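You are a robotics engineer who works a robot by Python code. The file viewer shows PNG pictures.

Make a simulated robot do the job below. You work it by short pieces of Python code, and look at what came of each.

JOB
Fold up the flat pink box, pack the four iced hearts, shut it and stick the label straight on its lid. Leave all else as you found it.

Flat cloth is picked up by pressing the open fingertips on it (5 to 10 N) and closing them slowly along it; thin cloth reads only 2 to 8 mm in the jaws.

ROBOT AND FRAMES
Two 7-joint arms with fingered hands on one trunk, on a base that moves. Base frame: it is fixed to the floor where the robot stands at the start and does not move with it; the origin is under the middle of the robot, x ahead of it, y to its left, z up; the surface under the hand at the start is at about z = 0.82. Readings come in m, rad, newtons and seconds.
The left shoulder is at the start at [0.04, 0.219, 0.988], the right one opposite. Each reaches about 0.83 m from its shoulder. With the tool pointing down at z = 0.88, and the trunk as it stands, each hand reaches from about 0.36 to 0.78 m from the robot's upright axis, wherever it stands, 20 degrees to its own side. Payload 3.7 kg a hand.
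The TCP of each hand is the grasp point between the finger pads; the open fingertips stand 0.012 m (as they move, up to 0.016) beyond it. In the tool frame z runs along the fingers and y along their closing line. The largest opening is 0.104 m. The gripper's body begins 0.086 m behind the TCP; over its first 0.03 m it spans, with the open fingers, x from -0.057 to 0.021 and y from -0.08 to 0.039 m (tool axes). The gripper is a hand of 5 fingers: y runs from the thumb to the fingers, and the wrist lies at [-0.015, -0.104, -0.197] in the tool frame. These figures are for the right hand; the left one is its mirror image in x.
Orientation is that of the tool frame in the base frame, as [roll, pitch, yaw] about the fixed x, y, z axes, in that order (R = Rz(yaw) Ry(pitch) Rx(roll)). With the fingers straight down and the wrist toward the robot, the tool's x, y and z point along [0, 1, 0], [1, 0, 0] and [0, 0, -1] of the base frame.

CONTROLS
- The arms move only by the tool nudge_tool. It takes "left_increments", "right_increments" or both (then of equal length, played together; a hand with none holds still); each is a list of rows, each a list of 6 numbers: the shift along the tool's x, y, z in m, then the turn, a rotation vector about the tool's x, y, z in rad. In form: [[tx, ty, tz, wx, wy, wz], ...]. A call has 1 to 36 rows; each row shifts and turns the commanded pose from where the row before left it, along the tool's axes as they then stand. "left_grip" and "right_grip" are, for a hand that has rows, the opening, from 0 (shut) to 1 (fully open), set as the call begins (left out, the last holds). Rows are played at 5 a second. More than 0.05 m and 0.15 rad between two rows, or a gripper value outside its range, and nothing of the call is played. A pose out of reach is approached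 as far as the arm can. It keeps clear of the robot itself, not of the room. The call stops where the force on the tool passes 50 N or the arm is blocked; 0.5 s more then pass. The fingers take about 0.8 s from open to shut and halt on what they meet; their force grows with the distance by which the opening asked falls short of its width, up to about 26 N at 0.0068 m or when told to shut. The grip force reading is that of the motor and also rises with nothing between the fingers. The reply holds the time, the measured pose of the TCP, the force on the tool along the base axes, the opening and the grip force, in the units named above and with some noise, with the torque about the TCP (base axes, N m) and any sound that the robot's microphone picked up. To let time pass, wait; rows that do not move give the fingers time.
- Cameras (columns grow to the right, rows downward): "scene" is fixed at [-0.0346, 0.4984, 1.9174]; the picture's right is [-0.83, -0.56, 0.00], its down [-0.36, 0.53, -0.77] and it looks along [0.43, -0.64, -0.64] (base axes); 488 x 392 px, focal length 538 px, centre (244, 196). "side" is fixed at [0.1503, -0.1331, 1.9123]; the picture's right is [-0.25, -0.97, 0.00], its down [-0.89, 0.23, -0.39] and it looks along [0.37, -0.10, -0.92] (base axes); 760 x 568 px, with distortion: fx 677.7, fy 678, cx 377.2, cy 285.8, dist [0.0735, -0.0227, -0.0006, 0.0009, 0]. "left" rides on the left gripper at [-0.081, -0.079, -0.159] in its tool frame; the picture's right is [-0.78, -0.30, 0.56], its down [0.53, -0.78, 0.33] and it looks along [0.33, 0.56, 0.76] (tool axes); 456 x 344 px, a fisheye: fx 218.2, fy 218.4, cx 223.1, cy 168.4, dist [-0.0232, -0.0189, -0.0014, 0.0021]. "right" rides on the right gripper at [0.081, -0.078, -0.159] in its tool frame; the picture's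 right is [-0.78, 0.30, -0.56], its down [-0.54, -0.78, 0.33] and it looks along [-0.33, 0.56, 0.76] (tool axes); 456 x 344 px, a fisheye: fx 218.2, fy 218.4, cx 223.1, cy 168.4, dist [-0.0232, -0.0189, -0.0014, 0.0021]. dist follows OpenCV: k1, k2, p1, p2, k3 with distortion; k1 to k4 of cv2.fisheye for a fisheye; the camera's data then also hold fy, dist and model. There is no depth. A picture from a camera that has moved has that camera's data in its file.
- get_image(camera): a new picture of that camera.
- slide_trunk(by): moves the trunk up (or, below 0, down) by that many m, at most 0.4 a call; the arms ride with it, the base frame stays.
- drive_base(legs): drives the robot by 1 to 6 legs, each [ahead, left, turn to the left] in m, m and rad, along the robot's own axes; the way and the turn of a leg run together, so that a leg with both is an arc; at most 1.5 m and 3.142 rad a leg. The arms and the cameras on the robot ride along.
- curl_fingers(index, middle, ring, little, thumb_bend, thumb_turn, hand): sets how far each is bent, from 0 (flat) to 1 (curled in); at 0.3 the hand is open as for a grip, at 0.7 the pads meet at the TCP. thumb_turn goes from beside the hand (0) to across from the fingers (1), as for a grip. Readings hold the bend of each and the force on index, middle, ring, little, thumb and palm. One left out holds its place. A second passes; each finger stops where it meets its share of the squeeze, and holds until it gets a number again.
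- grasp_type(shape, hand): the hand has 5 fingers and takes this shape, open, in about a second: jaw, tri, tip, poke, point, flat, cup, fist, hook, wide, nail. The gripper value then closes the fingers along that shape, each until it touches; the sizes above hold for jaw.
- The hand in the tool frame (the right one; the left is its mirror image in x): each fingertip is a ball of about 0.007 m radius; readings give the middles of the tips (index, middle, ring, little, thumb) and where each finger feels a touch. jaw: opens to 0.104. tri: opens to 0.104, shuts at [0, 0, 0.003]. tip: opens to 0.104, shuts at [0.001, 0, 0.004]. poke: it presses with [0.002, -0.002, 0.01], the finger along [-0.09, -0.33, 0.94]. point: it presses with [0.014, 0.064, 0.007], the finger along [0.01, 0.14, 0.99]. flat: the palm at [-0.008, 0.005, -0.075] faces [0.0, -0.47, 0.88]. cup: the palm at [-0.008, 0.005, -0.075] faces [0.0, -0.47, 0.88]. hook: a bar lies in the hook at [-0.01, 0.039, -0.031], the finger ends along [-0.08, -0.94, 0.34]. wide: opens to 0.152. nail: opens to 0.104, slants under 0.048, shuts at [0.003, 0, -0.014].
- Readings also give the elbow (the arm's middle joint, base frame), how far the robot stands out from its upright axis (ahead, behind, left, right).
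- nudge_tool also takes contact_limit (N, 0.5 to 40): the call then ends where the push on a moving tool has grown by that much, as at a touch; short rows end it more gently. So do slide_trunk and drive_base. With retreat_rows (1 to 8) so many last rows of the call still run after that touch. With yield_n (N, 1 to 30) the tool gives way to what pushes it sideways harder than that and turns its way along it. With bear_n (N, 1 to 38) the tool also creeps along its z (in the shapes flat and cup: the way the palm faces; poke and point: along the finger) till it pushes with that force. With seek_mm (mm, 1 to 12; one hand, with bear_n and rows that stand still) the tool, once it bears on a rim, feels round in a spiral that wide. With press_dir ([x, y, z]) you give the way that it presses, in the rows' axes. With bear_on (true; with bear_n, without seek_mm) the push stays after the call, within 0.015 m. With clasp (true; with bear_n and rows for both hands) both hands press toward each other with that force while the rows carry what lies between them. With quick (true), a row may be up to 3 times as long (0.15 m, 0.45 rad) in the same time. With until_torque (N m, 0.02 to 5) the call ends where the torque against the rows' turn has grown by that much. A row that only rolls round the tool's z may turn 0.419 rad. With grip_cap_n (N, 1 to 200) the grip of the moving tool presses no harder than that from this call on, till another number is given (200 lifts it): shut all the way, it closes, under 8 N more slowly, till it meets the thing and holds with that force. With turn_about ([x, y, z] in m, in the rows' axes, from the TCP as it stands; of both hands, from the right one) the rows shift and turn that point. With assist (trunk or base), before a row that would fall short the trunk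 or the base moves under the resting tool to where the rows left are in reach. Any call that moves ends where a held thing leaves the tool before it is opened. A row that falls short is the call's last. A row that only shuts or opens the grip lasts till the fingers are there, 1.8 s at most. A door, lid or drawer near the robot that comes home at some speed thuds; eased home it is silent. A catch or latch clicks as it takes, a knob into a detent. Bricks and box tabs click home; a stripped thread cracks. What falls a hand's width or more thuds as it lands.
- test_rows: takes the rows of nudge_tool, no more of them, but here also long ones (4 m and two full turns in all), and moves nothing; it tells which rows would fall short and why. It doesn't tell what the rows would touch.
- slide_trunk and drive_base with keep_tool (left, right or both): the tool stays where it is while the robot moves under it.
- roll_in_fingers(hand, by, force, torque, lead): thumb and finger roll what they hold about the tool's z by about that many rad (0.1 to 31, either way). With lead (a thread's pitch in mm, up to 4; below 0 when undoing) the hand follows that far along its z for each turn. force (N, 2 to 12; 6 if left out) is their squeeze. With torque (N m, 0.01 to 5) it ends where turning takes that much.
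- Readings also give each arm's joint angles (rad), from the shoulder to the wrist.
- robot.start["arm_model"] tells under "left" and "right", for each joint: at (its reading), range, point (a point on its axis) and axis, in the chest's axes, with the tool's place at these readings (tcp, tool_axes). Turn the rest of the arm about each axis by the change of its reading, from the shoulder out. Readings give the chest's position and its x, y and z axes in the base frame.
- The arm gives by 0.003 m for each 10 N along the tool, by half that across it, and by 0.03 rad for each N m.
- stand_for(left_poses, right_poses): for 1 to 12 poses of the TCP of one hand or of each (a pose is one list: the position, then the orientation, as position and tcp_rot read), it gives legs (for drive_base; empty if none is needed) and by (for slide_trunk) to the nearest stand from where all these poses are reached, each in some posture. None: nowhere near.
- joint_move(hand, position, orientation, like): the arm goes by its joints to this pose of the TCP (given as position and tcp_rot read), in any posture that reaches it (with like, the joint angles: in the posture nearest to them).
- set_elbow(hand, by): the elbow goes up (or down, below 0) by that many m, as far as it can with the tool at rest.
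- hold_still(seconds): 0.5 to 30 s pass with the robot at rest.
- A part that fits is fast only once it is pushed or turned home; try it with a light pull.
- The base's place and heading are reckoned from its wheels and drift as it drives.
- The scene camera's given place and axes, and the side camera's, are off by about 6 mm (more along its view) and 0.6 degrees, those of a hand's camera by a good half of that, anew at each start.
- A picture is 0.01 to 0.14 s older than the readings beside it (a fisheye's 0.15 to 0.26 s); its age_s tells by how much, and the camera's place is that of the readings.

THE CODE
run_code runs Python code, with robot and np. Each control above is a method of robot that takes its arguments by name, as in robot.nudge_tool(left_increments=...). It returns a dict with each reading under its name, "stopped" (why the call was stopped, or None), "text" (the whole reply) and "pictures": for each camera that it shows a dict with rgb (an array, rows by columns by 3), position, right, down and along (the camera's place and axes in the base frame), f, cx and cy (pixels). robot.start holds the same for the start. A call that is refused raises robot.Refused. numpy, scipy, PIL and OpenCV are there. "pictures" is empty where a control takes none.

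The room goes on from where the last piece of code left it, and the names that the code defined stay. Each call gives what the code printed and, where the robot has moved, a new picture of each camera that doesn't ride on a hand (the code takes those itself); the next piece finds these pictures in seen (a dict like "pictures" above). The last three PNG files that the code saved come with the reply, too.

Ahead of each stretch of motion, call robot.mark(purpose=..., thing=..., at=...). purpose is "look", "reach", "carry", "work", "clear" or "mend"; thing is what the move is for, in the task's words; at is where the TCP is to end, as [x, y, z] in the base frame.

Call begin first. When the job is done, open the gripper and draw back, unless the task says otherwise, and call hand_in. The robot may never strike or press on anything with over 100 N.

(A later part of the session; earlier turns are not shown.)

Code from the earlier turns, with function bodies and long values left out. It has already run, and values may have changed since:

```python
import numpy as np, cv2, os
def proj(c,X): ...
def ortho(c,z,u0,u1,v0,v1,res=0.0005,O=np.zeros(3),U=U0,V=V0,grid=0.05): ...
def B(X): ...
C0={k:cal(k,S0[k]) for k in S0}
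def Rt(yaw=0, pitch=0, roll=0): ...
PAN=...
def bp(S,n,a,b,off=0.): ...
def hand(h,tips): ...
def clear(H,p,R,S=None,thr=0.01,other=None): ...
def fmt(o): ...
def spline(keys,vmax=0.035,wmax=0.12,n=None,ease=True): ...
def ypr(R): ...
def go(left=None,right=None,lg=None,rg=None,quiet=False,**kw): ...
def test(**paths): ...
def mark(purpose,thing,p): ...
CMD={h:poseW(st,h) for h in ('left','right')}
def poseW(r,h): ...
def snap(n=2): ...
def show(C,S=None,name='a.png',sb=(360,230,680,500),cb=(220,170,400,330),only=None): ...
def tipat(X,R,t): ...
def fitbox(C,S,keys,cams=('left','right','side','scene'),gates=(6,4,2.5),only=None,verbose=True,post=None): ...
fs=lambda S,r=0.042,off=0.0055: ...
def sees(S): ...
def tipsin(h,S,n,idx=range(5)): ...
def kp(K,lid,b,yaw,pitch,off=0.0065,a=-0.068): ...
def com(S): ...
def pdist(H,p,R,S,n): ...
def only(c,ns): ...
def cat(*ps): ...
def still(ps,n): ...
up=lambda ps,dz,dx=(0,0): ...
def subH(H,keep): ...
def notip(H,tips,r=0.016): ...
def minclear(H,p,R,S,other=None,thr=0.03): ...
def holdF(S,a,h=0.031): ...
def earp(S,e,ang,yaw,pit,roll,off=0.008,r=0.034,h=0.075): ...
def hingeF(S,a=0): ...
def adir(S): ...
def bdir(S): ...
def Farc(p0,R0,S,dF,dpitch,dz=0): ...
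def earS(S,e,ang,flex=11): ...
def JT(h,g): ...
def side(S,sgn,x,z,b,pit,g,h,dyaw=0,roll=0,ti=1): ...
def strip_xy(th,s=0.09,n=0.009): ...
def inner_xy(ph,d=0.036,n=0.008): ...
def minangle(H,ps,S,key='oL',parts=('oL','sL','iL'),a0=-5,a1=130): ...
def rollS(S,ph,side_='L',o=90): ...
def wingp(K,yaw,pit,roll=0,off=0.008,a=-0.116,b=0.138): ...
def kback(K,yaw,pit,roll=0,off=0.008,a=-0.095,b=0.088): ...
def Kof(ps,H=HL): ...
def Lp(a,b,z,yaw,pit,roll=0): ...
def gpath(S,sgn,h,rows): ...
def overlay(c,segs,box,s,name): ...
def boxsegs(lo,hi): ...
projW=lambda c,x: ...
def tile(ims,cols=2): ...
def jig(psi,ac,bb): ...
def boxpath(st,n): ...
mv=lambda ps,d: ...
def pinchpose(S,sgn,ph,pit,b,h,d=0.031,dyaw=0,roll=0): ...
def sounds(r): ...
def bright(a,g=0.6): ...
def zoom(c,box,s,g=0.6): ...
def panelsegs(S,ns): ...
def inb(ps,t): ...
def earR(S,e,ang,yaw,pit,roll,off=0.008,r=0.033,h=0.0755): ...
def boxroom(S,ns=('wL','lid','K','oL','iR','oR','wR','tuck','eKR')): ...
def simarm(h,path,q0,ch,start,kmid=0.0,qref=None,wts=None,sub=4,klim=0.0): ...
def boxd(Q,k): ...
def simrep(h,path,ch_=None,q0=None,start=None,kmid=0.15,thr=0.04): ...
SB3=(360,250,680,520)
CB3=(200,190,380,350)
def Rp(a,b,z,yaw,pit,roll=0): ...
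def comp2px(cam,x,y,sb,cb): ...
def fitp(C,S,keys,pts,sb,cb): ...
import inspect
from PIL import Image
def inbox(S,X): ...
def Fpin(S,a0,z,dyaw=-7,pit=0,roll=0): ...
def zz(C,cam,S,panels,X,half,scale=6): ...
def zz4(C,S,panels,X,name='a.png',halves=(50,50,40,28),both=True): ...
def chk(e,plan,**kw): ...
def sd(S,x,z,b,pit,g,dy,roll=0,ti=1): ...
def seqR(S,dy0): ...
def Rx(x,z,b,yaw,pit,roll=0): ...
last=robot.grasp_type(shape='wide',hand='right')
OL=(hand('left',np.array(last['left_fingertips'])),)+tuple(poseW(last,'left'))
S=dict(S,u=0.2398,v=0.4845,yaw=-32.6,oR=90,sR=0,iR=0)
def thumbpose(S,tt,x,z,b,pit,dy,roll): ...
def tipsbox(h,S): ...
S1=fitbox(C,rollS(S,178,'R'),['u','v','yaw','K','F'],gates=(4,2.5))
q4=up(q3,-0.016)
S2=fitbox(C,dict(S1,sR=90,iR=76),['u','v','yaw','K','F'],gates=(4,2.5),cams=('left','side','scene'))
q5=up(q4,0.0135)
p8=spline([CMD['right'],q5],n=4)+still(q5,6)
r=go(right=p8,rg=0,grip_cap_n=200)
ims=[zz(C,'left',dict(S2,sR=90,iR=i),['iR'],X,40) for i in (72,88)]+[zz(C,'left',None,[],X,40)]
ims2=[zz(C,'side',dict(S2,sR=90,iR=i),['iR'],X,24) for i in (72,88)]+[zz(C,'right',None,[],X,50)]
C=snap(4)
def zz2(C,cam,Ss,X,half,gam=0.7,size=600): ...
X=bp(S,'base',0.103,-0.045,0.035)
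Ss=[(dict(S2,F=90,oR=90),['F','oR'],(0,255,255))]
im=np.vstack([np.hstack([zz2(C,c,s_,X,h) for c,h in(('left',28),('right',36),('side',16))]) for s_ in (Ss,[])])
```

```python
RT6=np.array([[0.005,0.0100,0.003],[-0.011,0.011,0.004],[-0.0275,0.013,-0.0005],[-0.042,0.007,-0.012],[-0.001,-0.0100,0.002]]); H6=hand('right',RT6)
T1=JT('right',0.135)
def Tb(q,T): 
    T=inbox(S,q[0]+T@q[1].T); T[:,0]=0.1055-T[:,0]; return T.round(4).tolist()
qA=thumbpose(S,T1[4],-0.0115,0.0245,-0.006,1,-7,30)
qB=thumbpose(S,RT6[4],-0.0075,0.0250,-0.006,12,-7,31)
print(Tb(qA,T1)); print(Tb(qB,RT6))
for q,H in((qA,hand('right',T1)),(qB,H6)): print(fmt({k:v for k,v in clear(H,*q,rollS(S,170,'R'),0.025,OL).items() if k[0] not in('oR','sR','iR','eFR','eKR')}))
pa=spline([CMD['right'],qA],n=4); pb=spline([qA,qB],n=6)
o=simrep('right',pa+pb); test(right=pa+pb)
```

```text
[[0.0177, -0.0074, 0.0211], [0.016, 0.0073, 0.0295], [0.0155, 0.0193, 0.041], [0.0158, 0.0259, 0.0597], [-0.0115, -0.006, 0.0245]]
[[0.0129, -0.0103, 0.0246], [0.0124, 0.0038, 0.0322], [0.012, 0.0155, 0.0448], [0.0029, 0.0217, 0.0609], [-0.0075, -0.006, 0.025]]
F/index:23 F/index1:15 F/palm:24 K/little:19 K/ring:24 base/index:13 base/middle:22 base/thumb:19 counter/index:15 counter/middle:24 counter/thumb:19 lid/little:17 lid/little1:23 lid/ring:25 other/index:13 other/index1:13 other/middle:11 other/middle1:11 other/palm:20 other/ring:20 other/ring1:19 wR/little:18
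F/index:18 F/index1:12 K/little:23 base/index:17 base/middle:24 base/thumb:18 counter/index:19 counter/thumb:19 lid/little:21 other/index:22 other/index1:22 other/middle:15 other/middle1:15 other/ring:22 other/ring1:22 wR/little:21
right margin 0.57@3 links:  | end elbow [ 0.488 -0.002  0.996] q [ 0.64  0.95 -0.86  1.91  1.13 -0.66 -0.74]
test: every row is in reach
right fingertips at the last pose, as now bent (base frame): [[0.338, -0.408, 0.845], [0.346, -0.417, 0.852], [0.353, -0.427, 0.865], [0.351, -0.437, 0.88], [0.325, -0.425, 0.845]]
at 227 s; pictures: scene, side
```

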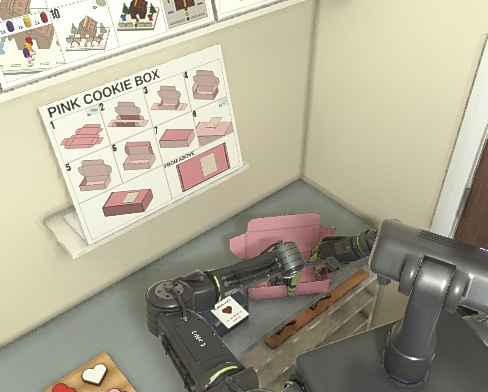

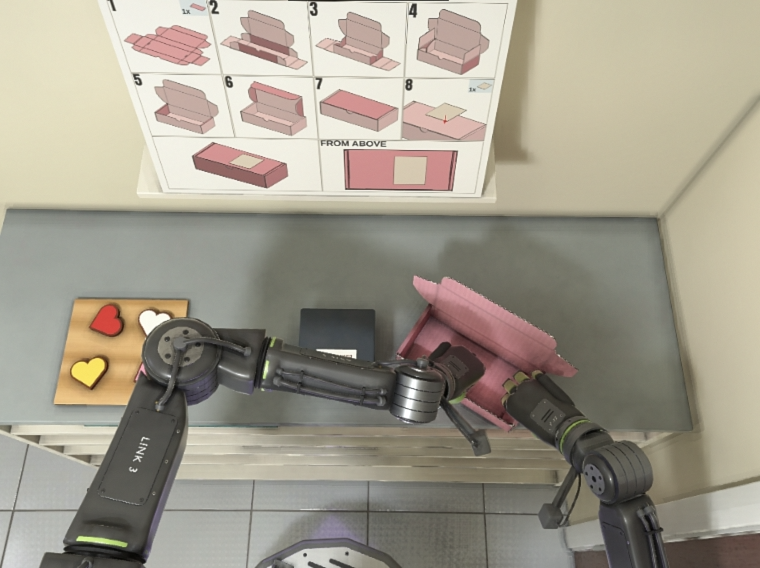

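```python
T1=JT('right',0.21)
qA=thumbpose(S,T1[4],-0.0105,0.0245,-0.006,1,-7,30); print(Tb(qA,T1))
pa=still(CMD['right'],1)+spline([CMD['right'],qA],n=4)
mark('mend','flat pink box',qB[0])
r=go(right=pa,rg=0.145)
print(tipsbox('right',S))
C=snap(2); X=bp(S,'base',0.095,-0.03,0.025)
top=[zz2(C,'left',[(dict(S2,sR=90,iR=72),['iR'],(0,255,255))],X,40),zz2(C,'right',[],X,50),zz2(C,'side',[(dict(S2,sR=90,iR=72),['iR'],(0,255,255))],X,24)]
qM=thumbpose(S,RT6[4],-0.0080,0.0245,-0.006,3,-7,30)
pb=spline([qA,qM],n=2,ease=False)+spline([qM,qB],n=5)+still(qB,4)
r=go(right=pb,rg=0,grip_cap_n=200)
print(sounds(r)); print(tipsbox('right',S),last['right_fingertips'])
C=snap(2)
bot=[zz2(C,'left',[(dict(S2,sR=90,iR=72),['iR'],(0,255,255))],X,40),zz2(C,'right',[],X,50),zz2(C,'side',[(dict(S2,sR=90,iR=72),['iR'],(0,255,255))],X,24)]
Image.fromarray(np.vstack([np.hstack(top),np.hstack(bot)])).resize((1500,1000)).save('a.png')
```

```text
[[0.0263, -0.0065, 0.0212], [0.0247, 0.0082, 0.0295], [0.0241, 0.0203, 0.0411], [0.0241, 0.0265, 0.0603], [-0.0105, -0.006, 0.0245]]
t=230.1 stopped=None
  left p [0.2165 0.4407 0.8456] ypr [-43.7  -4.3   1. ] dcmd [-1.6 -1.   1.5] F [0.7 0.8 6.4] w 0.0001 ff [20.0, 1.4, 2.3, 0.0, 22.4, 0.1] elb [-0.153  0.414  1.092] m0.63 sw89
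  right p [0.3175 0.4278 0.8462] ypr [50.2  1.3 29.8] dcmd [-1.4  0.1 -1.6] F [ 0.3 -0.6  1.5] w 0.0223 ff [0.6, 0.0, 0.1, 0.0, 0.8, 0.0] elb [0.432 0.036 0.927] m0.57 sw48
  > left_touch: [[-0.0065, 0.0012, 0.0052], [0.0107, -0.0024, 0.0044], [0.0272, -0.0067, 0.001], -, [0.0013, -0.0031, 0.0027]] | right_touch: [[0.0069, 0.0128, 0.007], -, -, -, [-0.0008, -0.0133, 0.003]] | right joints allow a turn about the tool's z of: [1.571, -2.443] | stops so far: 1
[[0.0277, -0.0068, 0.0188], [0.0262, 0.0074, 0.0289], [0.0243, 0.0205, 0.0384], [0.0266, 0.0272, 0.0572], [-0.0109, -0.0063, 0.0231]]
t=232.4 stopped=None
  left p [0.2158 0.4413 0.8446] ypr [-43.7  -4.6   0.9] dcmd [-2.4 -0.3  0.5] F [-1.7 -0.1  7.4] w 0.0001 ff [19.6, 1.3, 1.9, 0.0, 23.7, 0.0] elb [-0.152  0.417  1.092] m0.64 sw89
  right p [0.3223 0.4218 0.8464] ypr [50.7 11.7 31.2] dcmd [-0.4 -0.5 -2.1] F [ 3.3 -0.5 -0.1] w 0.0085 ff [7.2, 5.8, 4.0, 0.5, 20.7, 0.0] elb [ 0.442 -0.001  0.929] m0.59 sw52
  > left_touch: [[-0.0059, 0.0012, 0.0051], [0.01, -0.0027, 0.0041], [0.0266, -0.0054, 0.0008], -, [0.002, -0.0029, 0.0016]] | right_touch: [[0.0051, 0.003, 0.0009], [-0.0106, 0.0035, 0.0036], [-0.0273, 0.0064, -0.0007], [-0.0402, 0.007, -0.0083], [0.0011, -0.0032, 0.0008]] | right joints allow a turn about the tool's z of: [1.396, -2.618] | stops so far: 1
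[]
[[0.0094, -0.0122, 0.0223], [0.0102, 0.0031, 0.0299], [0.01, 0.0147, 0.0404], [0.0057, 0.0208, 0.0594], [-0.005, -0.0087, 0.0233]] [[0.0058, 0.0065, 0.0019], [-0.0111, 0.0087, 0.0038], [-0.0264, 0.0105, 0.001], [-0.0418, 0.0096, -0.0123], [0.0008, -0.0075, 0.0009]]
at 232 s; pictures: scene, side, a.png
```

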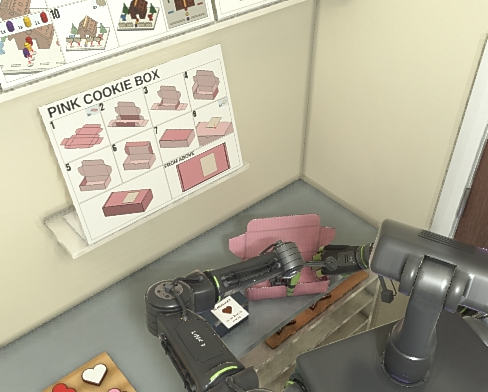

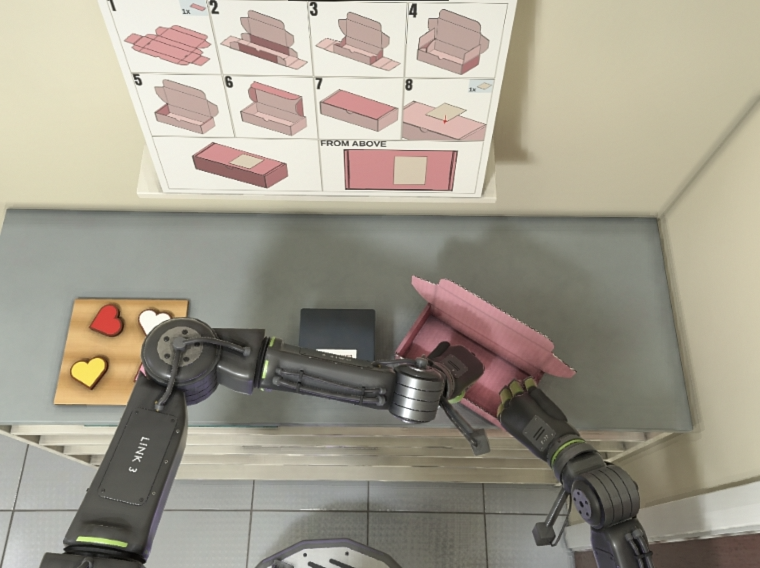

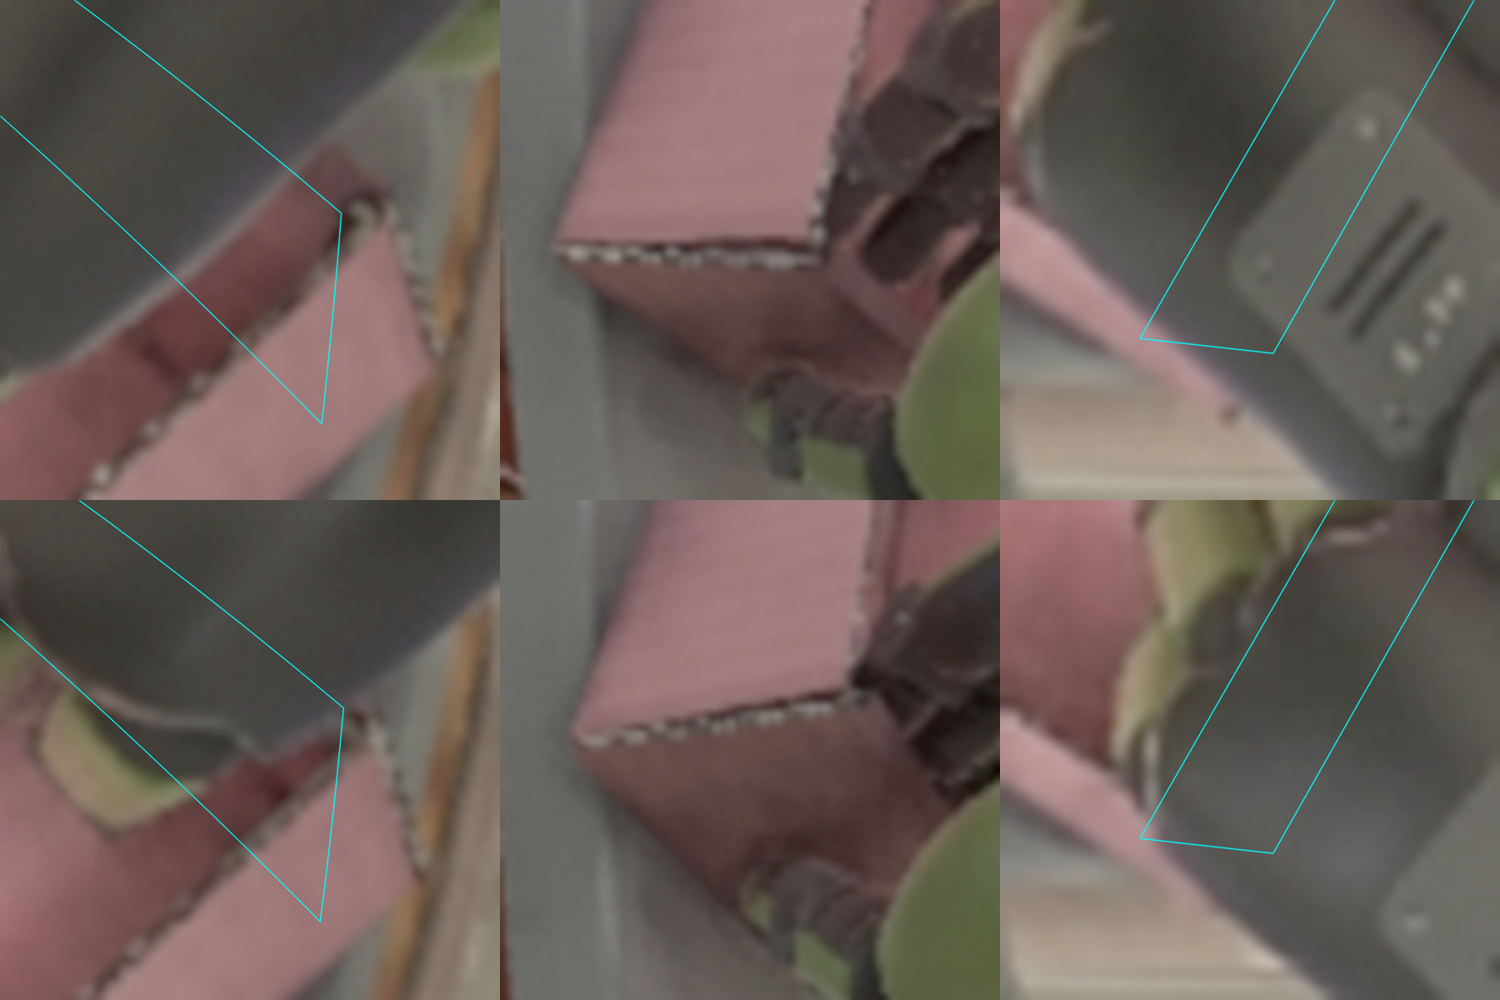

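```python
qC=thumbpose(S,RT6[4],-0.0078,0.0255,-0.006,15,-7,31)
qD=up(qC,-0.022)
pc=spline([CMD['right'],qC],n=3)+spline([qC,qD],n=10,ease=False)+still(qD,2)
mark('work','flat pink box',qD[0])
r=go(right=pc,rg=0,grip_cap_n=7)
print(sounds(r)); print(tipsbox('right',S),last['right_fingertips'])
C=snap(2)
show(C,rollS(S2,180,'R'),'a.png',SB3,CB3)
```

```text
t=235.9 stopped=None
  left p [0.2158 0.4416 0.8448] ypr [-43.7  -4.5   0.9] dcmd [-2.3 -0.   0.7] F [-0.4  3.   5.9] w 0.0001 ff [20.8, 1.6, 2.5, 0.0, 21.6, 0.0] elb [-0.153  0.418  1.094] m0.63 sw89
  right p [0.3212 0.4234 0.8385] ypr [49.9 15.8 32.7] dcmd [-1.8  1.7 11. ] F [ 1.7 -5.1 16.3] w 0.0081 ff [0.2, 1.3, 1.0, 11.0, 7.5, 0.0] elb [ 0.437 -0.015  0.924] m0.62 sw53
  > left_touch: [[-0.0056, 0.0014, 0.0054], [0.0101, -0.002, 0.0042], [0.0265, -0.0056, 0.001], -, [0.0026, -0.0031, 0.0025]] | right_touch: [-, [-0.0113, 0.0032, 0.0037], [-0.0274, 0.0062, -0.0009], [-0.0444, 0.0081, -0.0109], [-0.0015, -0.0048, 0.0033]] | right joints allow a turn about the tool's z of: [1.222, -2.618] | heard: click | stops so far: 1
['heard: click']
[[0.013, -0.0113, 0.0143], [0.0121, 0.0036, 0.0228], [0.0115, 0.0164, 0.0347], [0.0058, 0.0242, 0.0547], [-0.0051, -0.0045, 0.0151]] [[0.006, 0.0079, 0.0027], [-0.0111, 0.0087, 0.0038], [-0.0283, 0.0106, 0.0011], [-0.0462, 0.0095, -0.012], [-0.0021, -0.0096, 0.0022]]
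at 236 s; pictures: scene, side, a.png
```

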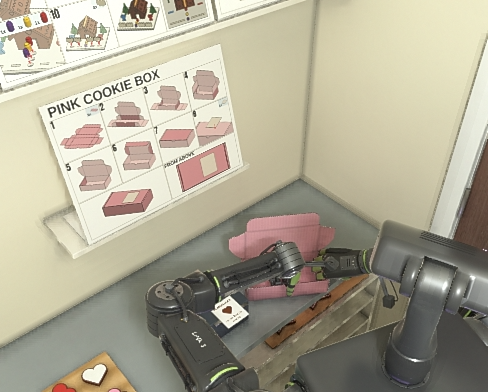

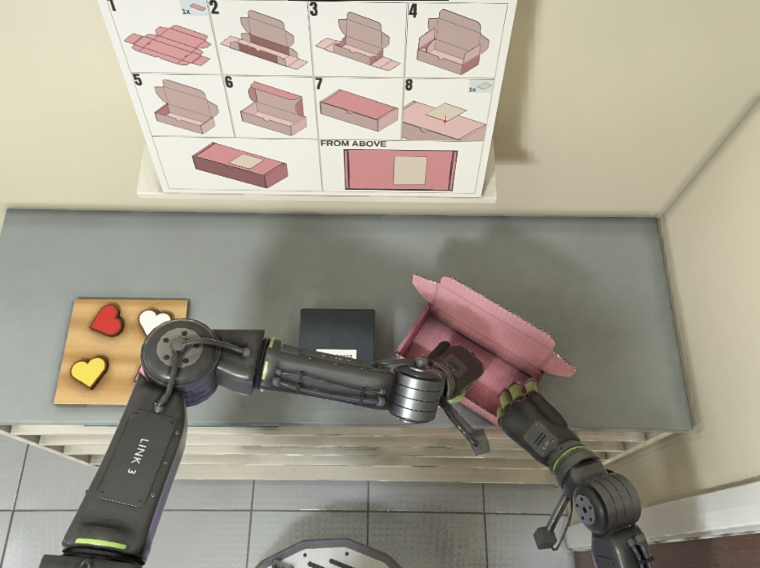

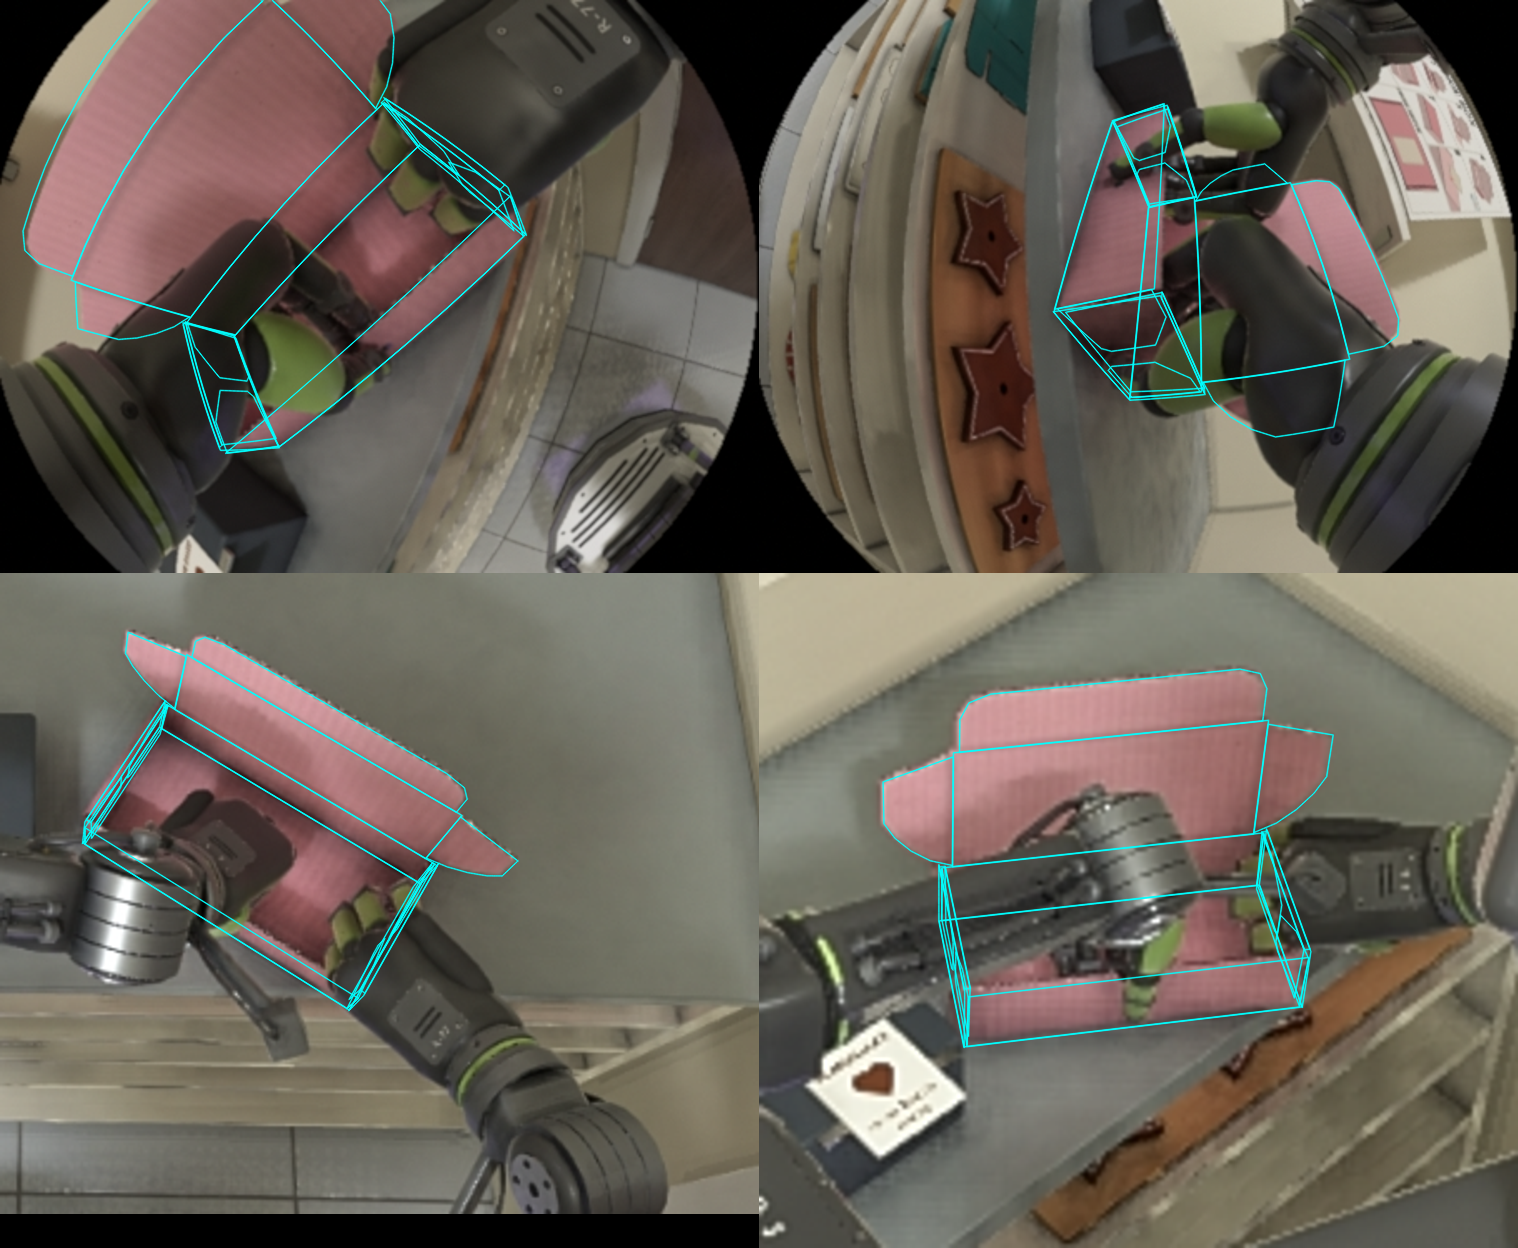

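```python
S=rollS(dict(S2,F=89,eFR=90,eKR=90),180,'R')
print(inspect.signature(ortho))
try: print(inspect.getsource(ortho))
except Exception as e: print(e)
print(type(C0), C0.keys() if isinstance(C0,dict) else None)
C=snap(4)
def orth(c,u0,u1,v0,v1,z,res=0.00025):
    uu=np.arange(u0,u1,res); vv=np.arange(v1,v0,-res); U,V=np.meshgrid(uu,vv)
    X=np.stack([U.ravel(),V.ravel(),np.full(U.size,z)],1)
    uv=projW(c,X).reshape(len(vv),len(uu),2).astype(np.float32)
    return cv2.remap(c['rgb'],uv[...,0],uv[...,1],cv2.INTER_CUBIC)
def grid(im,u0,v1,res,step=0.02):
    im=im.copy(); h,w=im.shape[:2]
    for u in np.arange(np.ceil(u0/step)*step,u0+w*res,step):
        x=int(round((u-u0)/res)); cv2.line(im,(x,0),(x,8),(0,255,255),1); cv2.putText(im,'%d'%round(u*1000),(x-14,22),0,0.4,(0,255,255),1)
    for v in np.arange(np.floor(v1/step)*step,v1-h*res,-step):
        y=int(round((v1-v)/res)); cv2.line(im,(0,y),(8,y),(0,255,255),1); cv2.putText(im,'%d'%round(v*1000),(10,y+4),0,0.4,(0,255,255),1)
    return im
ims=[grid(orth(C[k],-0.44,-0.22,0.41,0.63,0.842),-0.44,0.63,0.00025) for k in('side','scene')]
Image.fromarray(np.hstack(ims)).save('a.png')
```

```text
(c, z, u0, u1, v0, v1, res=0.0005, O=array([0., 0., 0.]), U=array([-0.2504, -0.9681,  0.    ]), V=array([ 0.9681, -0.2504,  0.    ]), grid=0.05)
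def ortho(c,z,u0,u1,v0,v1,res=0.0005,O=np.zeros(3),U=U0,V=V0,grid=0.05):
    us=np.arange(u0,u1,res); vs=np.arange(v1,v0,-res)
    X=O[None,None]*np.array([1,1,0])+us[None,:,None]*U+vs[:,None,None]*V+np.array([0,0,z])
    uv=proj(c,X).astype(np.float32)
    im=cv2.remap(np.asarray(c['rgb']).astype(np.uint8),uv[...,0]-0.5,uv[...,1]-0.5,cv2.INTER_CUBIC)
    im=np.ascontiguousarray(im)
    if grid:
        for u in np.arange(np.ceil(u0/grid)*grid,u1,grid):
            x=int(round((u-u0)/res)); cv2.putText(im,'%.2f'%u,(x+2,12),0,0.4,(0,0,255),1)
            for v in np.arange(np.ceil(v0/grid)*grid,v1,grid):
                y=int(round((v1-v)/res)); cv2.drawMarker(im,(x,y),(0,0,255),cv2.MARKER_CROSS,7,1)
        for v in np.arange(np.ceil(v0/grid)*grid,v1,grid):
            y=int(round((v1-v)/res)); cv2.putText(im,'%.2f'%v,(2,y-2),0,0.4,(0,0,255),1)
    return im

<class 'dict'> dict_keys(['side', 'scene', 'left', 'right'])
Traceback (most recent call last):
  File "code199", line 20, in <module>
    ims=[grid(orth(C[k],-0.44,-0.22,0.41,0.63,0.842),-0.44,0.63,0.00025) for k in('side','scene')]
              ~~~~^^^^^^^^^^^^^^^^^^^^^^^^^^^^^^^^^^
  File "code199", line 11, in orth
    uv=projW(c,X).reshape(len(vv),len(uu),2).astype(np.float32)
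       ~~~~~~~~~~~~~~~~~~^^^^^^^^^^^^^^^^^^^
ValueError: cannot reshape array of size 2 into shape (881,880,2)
at 236 s; pictures: none, as the robot has not moved
```

```python
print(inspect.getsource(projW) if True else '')
O_=B(np.zeros(3)); MB=np.array([B(np.eye(3)[i])-O_ for i in range(3)])
def PW(c,X): return proj(c,np.asarray(X,float)@MB+O_)
def orth(c,u0,u1,v0,v1,z,res=0.00025):
    uu=np.arange(u0,u1-1e-9,res); vv=np.arange(v1,v0+1e-9,-res); U,V=np.meshgrid(uu,vv)
    uv=PW(c,np.stack([U,V,np.full(U.shape,z)],-1)).astype(np.float32)
    return cv2.remap(np.asarray(c['rgb']).astype(np.uint8),uv[...,0]-0.5,uv[...,1]-0.5,cv2.INTER_CUBIC)
def zz2(C,cam,Ss,X,half,gam=0.7,size=600):
    c=projW(C[cam],np.array(X)); x0,y0=int(c[0]-half),int(c[1]-half)
    im=np.array(Image.fromarray(np.asarray(C[cam]['rgb']).astype(np.uint8)).crop((x0,y0,x0+2*half,y0+2*half)).resize((size,size),Image.LANCZOS)); k=size/(2*half)
    im=(255*(im/255.)**gam).astype(np.uint8).copy()
    for S_,panels,col in Ss:
        for n in panels:
            P_=np.array(PAN[n][3])
            for i in range(len(P_)):
                t=np.linspace(0,1,12)[:,None]; Q=P_[i]*(1-t)+P_[(i+1)%len(P_)]*t
                uv=(PW(C[cam],np.array([bp(S_,n,a,b,0) for a,b in Q]))-[x0,y0])*k-0.5
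                cv2.polylines(im,[np.round(uv*16).astype(np.int32)],False,col,1,cv2.LINE_AA,4)
    return im
ims=[grid(orth(c,-0.44,-0.22,0.41,0.63,0.842),-0.44,0.63,0.00025) for c in(C['side'],C0['side'])]
Image.fromarray(np.hstack(ims)).save('a.png')
ims=[grid(orth(c,-0.44,-0.22,0.41,0.63,0.842),-0.44,0.63,0.00025) for c in(C['scene'],C0['left'])]
Image.fromarray(np.hstack(ims)).save('b.png')
Image.fromarray(np.asarray(C0['left']['rgb']).astype(np.uint8)).resize((1368,1032),Image.LANCZOS).save('c.png')
```

```text
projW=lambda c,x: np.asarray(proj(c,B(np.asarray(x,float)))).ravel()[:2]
at 236 s; pictures: a.png, b.png, c.png
```

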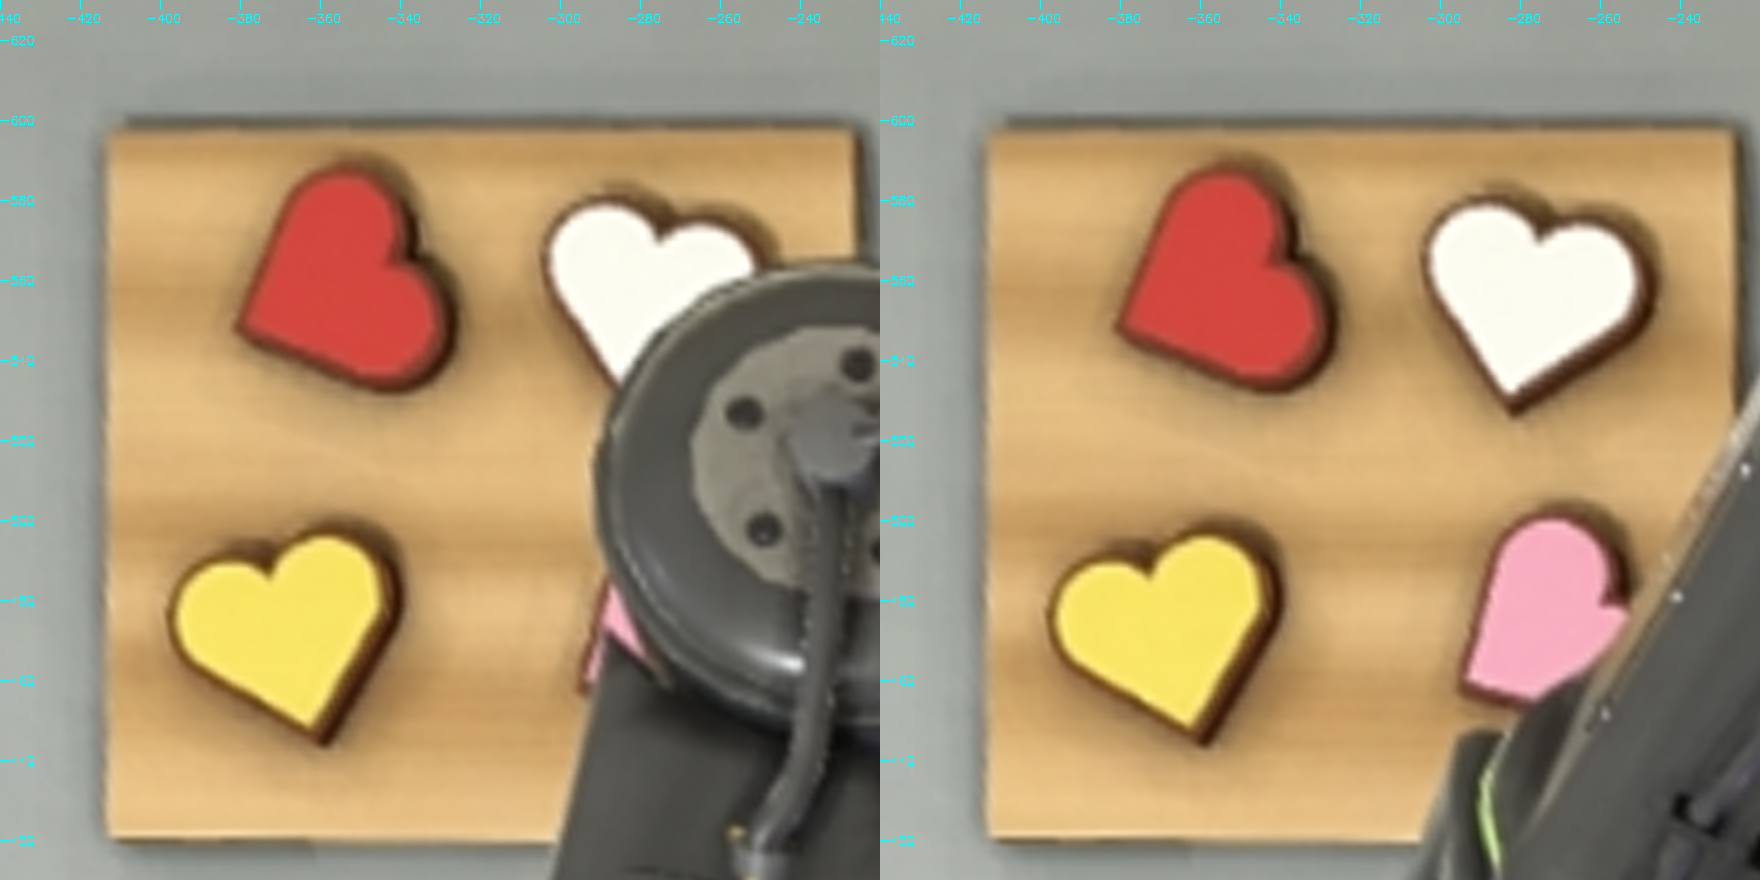

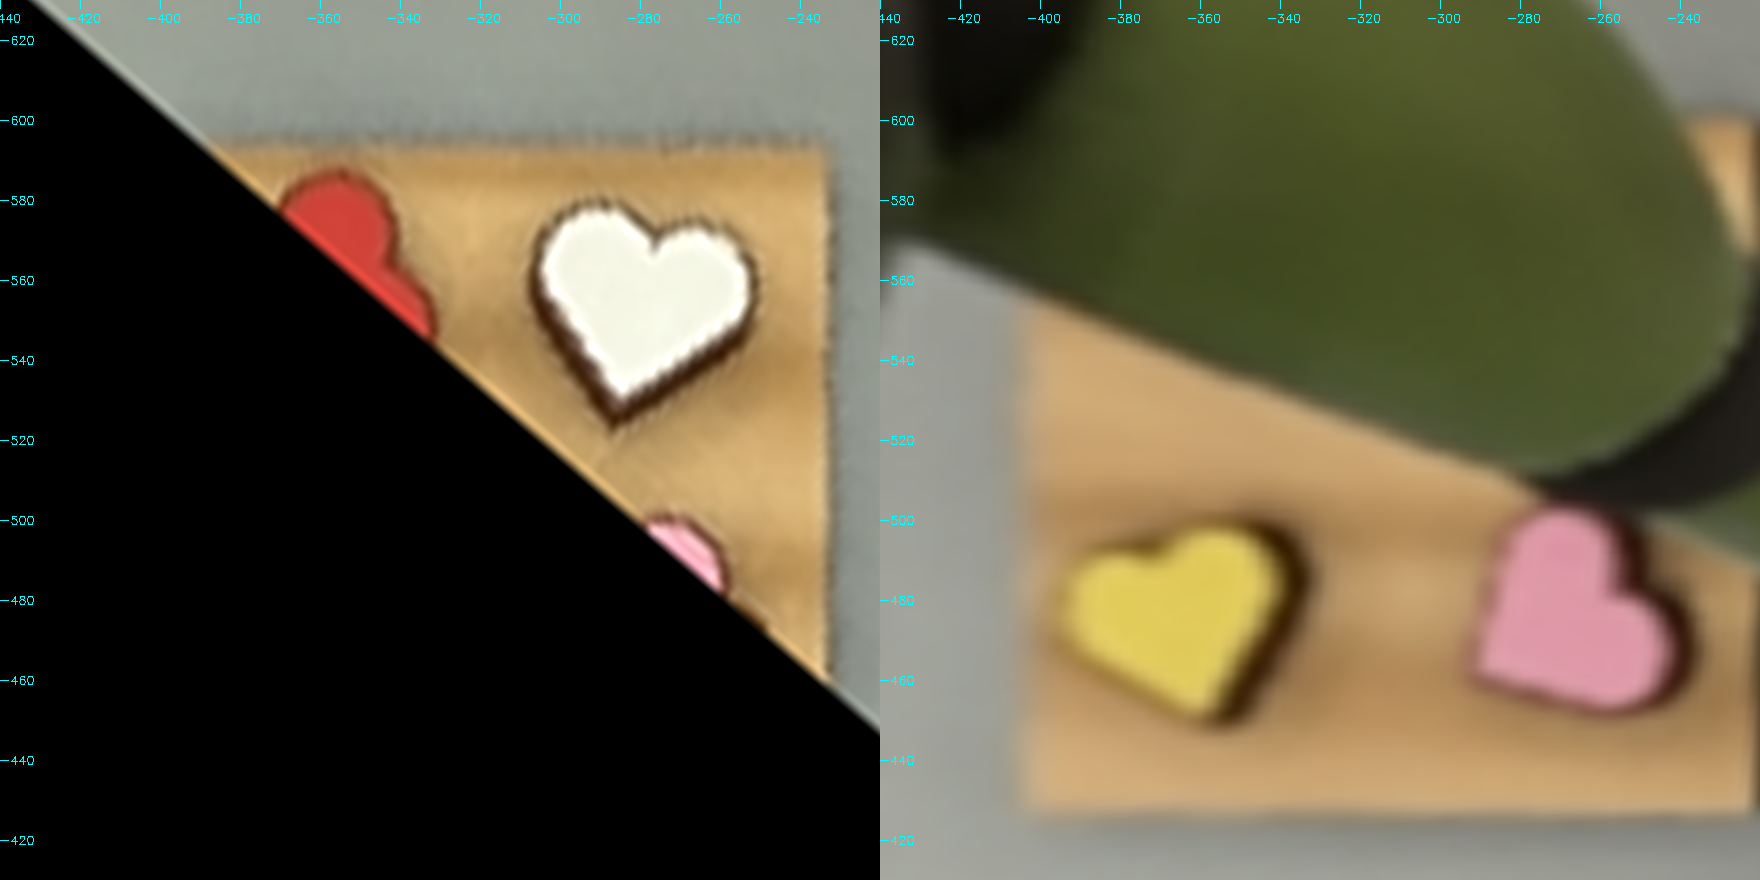

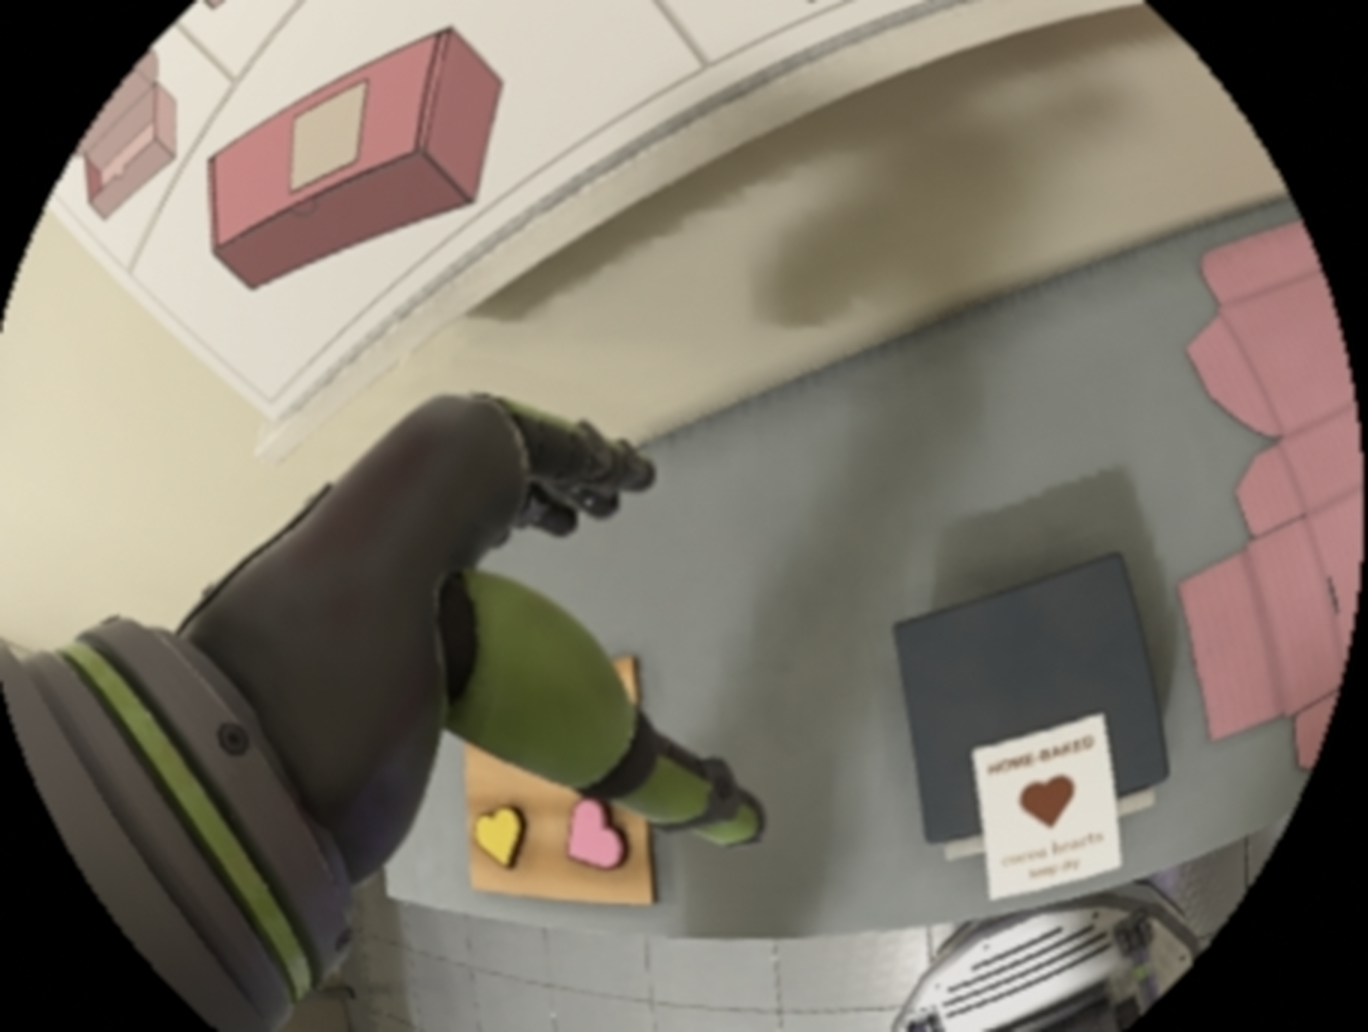

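```python
C=snap(2)
S=fitbox(C,S,['u','v','yaw','K'],gates=(4,2.5)); BX=dict(S)
OL=(hand('left',np.array(last['left_fingertips'])),)+tuple(poseW(last,'left'))
def wingX(S,e,w,r=0.030,h=0.055,n=0.008):
    sg=1 if e[1]=='R' else -1
    return bp(dict(S,**{e:w}),e,sg*(0.097+r),0.1008+h,-n)
T6=JT('right',0.06/0.104); H6=hand('right',T6); T2=JT('right',0.2); H2=hand('right',T2)
def wpose(w,rho,T=T6,dy=0,pit=0,**kw): return tipat(wingX(S,'wR',w,**kw),Rt(S['yaw']+dy,pit,-rho),T[4])
def bpose(a,b,z,yaw,pit,roll,tip=np.zeros(3)): return tipat(bp(S,'base',a,b,z),Rt(S['yaw']+yaw,pit,roll),tip)
c0=CMD['right']; print(inbox(S,c0[0]),ypr(c0[1]))
rel=[c0,bpose(0.1035,-0.007,0.035,83,14,30),bpose(0.108,-0.010,0.070,76,10,22)]
pa=spline(rel,vmax=0.02)
keys=[rel[-1],bpose(0.140,0.002,0.090,48,6,0),bpose(0.163,0.030,0.098,14,3,-30,T6[4]),bpose(0.155,0.064,0.103,3,0,-40,T6[4]),bpose(0.136,0.066,0.104,0,0,-42,T6[4])]
sw=[wpose(w,rho)+(0.008,) for w,rho in((0,43),(30,45),(60,47),(90,50),(120,53),(145,55))]
pb=spline(keys+sw,vmax=0.025)
for i,q in enumerate(pa): print(i,inbox(S,q[0]).round(3),fmt(clear(H2,*q,S,0.012,OL)))
o=simrep('right',pa+pb)
for i,(q,x) in enumerate(zip(pb,o[len(pa):])):
    th,w=minangle(H6,q,S,key='wR',parts=('wR',),a1=175) if i>12 else (0,None)
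    print(i,inbox(S,q[0]+q[1]@T6[4]).round(3),ypr(q[1]).round(0),'wr',x[3].round(3),'m%.2f'%x[2],th,fmt(clear(H6,*q,dict(S,wR=max(th,0)),0.012,OL)))
```

```text
{'u': 0.237, 'v': 0.4857, 'yaw': -32.6, 'F': 89.0, 'K': 90.4, 'lid': 0.0, 'eKL': 90.0, 'eKR': 90.0, 'eFL': 90.0, 'oL': 90.0, 'sL': 90.0, 'iL': 90.0, 'eFR': 90.0, 'z': 0.8206, 'tilt': 0.0, 'bank': 0.0, 'wR': 0.0, 'oR': 90.0, 'wL': 0.0, 'sR': 90.0, 'iR': 90.0} med 0.43 {'left': (253, 560), 'right': (165, 655), 'side': (287, 2922), 'scene': (269, 1466)}
[ 0.1068 -0.0075  0.0069] [50.4 15.  31. ]
0 [ 0.105 -0.007  0.015] F/index1:4 base/index:5 base/thumb:11 counter/index:7 counter/thumb:3 eFR/index:9 eFR/middle:10 eFR/thumb:11 eKR/little:5 eKR/middle:7 eKR/ring:6 iR/index:7 iR/index1:9 iR/little:1 iR/middle:5 iR/palm:11 iR/ring:4 oR/index:11 oR/index1:12 oR/little:4 oR/middle:9 oR/palm:12 oR/ring:8 oR/thumb:9 other/middle:11 other/middle1:11 sR/index1:9 sR/little:1 sR/palm:11
1 [ 0.104 -0.007  0.031] eFR/index:11 eFR/middle:12 eFR/thumb:9 eKR/middle:9 eKR/ring:9 iR/index:9 iR/little:11 iR/middle:7 iR/ring:6 iR/thumb:11 oR/middle:11 oR/ring:9 oR/thumb:8 other/middle:9 other/middle1:9 sR/little:11 sR/ring:6
2 [ 0.104 -0.007  0.047] eFR/index:11 eFR/thumb:11 iR/index:8 iR/middle:7 iR/ring:10 iR/thumb:12 oR/index:12 oR/middle:10 oR/thumb:8 other/middle:8 other/middle1:8 sR/index:10 sR/middle:7 sR/ring:10 sR/thumb:11
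3 [ 0.106 -0.009  0.062] iR/index:8 iR/middle:11 oR/index:12 oR/thumb:11 other/middle:12 other/middle1:12 sR/index:8 sR/middle:11 sR/thumb:11
4 [ 0.108 -0.01   0.07 ] 
right margin 0.56@5 links: frame:32@18 | end elbow [0.418 0.044 0.923] q [ 0.51  0.58 -0.32  1.69  0.99 -0.92  0.9 ]
0 [ 0.147 -0.018  0.064] [41.  9. 20.] wr [0.379 0.284 1.065] m0.56 0 other/index:8 other/index1:8 other/middle:12 other/middle1:12
1 [ 0.153 -0.021  0.069] [35.  8. 16.] wr [0.38  0.287 1.074] m0.57 0 lid/little:7 lid/little1:8 tuck/little:10 tuck/little1:10 wR/little:6 wR/little1:9
2 [ 0.157 -0.023  0.074] [30.  7. 11.] wr [0.384 0.291 1.083] m0.58 0 lid/little:-0 lid/little1:-0 lid/ring:7 lid/ring1:7 tuck/little:5 tuck/little1:5 wR/little:-1 wR/little1:-1 wR/ring:8 wR/ring1:10
3 [ 0.161 -0.023  0.078] [25.  7.  7.] wr [0.39  0.294 1.089] m0.60 0 lid/little:6 lid/little1:6 lid/middle:9 lid/middle1:9 lid/ring:-3 lid/ring1:-3 tuck/little:11 tuck/little1:11 tuck/ring1:11 wR/little:-9 wR/little1:-9 wR/ring:-3 wR/ring1:-3
4 [ 0.165 -0.023  0.081] [20.  6.  3.] wr [0.397 0.296 1.094] m0.62 0 lid/middle:-0 lid/middle1:-0 lid/ring:2 lid/ring1:2 wR/little:-5 wR/little1:-1 wR/middle:0 wR/middle1:0 wR/ring:-9 wR/ring1:-9
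5 [ 0.168 -0.023  0.084] [15.  6. -1.] wr [0.405 0.296 1.096] m0.63 0 lid/middle:-1 lid/middle1:-1 wR/index:12 wR/index1:12 wR/little:1 wR/little1:7 wR/middle:-9 wR/middle1:-9 wR/ring:-7 wR/ring1:-5
6 [ 0.17  -0.02   0.086] [10.  6. -5.] wr [0.414 0.296 1.097] m0.65 0 lid/index:8 lid/index1:8 lid/middle:12 lid/middle1:12 wR/index:1 wR/index1:1 wR/little:12 wR/middle:-8 wR/middle1:-7 wR/ring:-4 wR/ring1:4
7 [ 0.17  -0.014  0.088] [ 4.  6. -9.] wr [0.424 0.298 1.096] m0.68 0 wR/index:-9 wR/index1:-9 wR/middle:-7 wR/middle1:4 wR/ring:7
8 [ 0.17  -0.007  0.09 ] [ -1.   6. -14.] wr [0.435 0.302 1.094] m0.72 0 wR/index:-5 wR/index1:2 wR/middle:4
9 [0.168 0.002 0.093] [ -6.   5. -18.] wr [0.446 0.305 1.092] m0.77 0 wR/index:8
10 [0.166 0.013 0.095] [-11.   4. -23.] wr [0.457 0.309 1.088] m0.81 0 
11 [0.164 0.025 0.097] [-16.   3. -28.] wr [0.467 0.313 1.083] m0.84 0 
12 [0.162 0.038 0.099] [-22.   2. -33.] wr [0.477 0.317 1.077] m0.86 0 
13 [0.159 0.056 0.102] [-27.   1. -38.] wr [0.489 0.324 1.07 ] m0.89 -5 
14 [0.141 0.067 0.104] [-32.  -0. -42.] wr [0.478 0.333 1.064] m0.91 -5 wR/thumb:8
15 [0.13  0.062 0.104] [-33.  -0. -43.] wr [0.467 0.332 1.062] m0.90 3.0 wR/thumb:1 wR/thumb1:10
16 [0.126 0.057 0.104] [-33.   0. -43.] wr [0.462 0.33  1.06 ] m0.91 11.0 wR/thumb:1 wR/thumb1:8
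17 [0.127 0.049 0.104] [-33.   0. -44.] wr [0.46  0.321 1.057] m0.89 21.0 wR/thumb:1 wR/thumb1:10
18 [0.126 0.041 0.104] [-33.  -0. -45.] wr [0.458 0.313 1.055] m0.86 35.0 wR/thumb:1
19 [0.123 0.033 0.104] [-33.  -0. -46.] wr [0.452 0.308 1.052] m0.82 50.0 wR/thumb:1
20 [0.117 0.028 0.104] [-33.   0. -47.] wr [0.447 0.305 1.049] m0.80 65.0 wR/thumb:1
21 [0.11  0.024 0.104] [-33.   0. -49.] wr [0.441 0.304 1.045] m0.79 80.0 wR/thumb:1
22 [0.103 0.02  0.104] [-33.   0. -50.] wr [0.436 0.303 1.041] m0.78 94.0 wR/thumb:1
23 [0.095 0.02  0.104] [-33.   0. -52.] wr [0.432 0.305 1.036] m0.78 109.0 wR/thumb:1
24 [0.088 0.021 0.104] [-33.  -0. -53.] wr [0.428 0.309 1.032] m0.79 124.0 wR/thumb:1
25 [0.08  0.025 0.104] [-33.  -0. -54.] wr [0.426 0.314 1.029] m0.81 138.0 wR/thumb:1
26 [0.077 0.027 0.104] [-33.  -0. -55.] wr [0.425 0.318 1.027] m0.82 146.0 wR/thumb:1
at 236 s; pictures: none, as the robot has not moved
```

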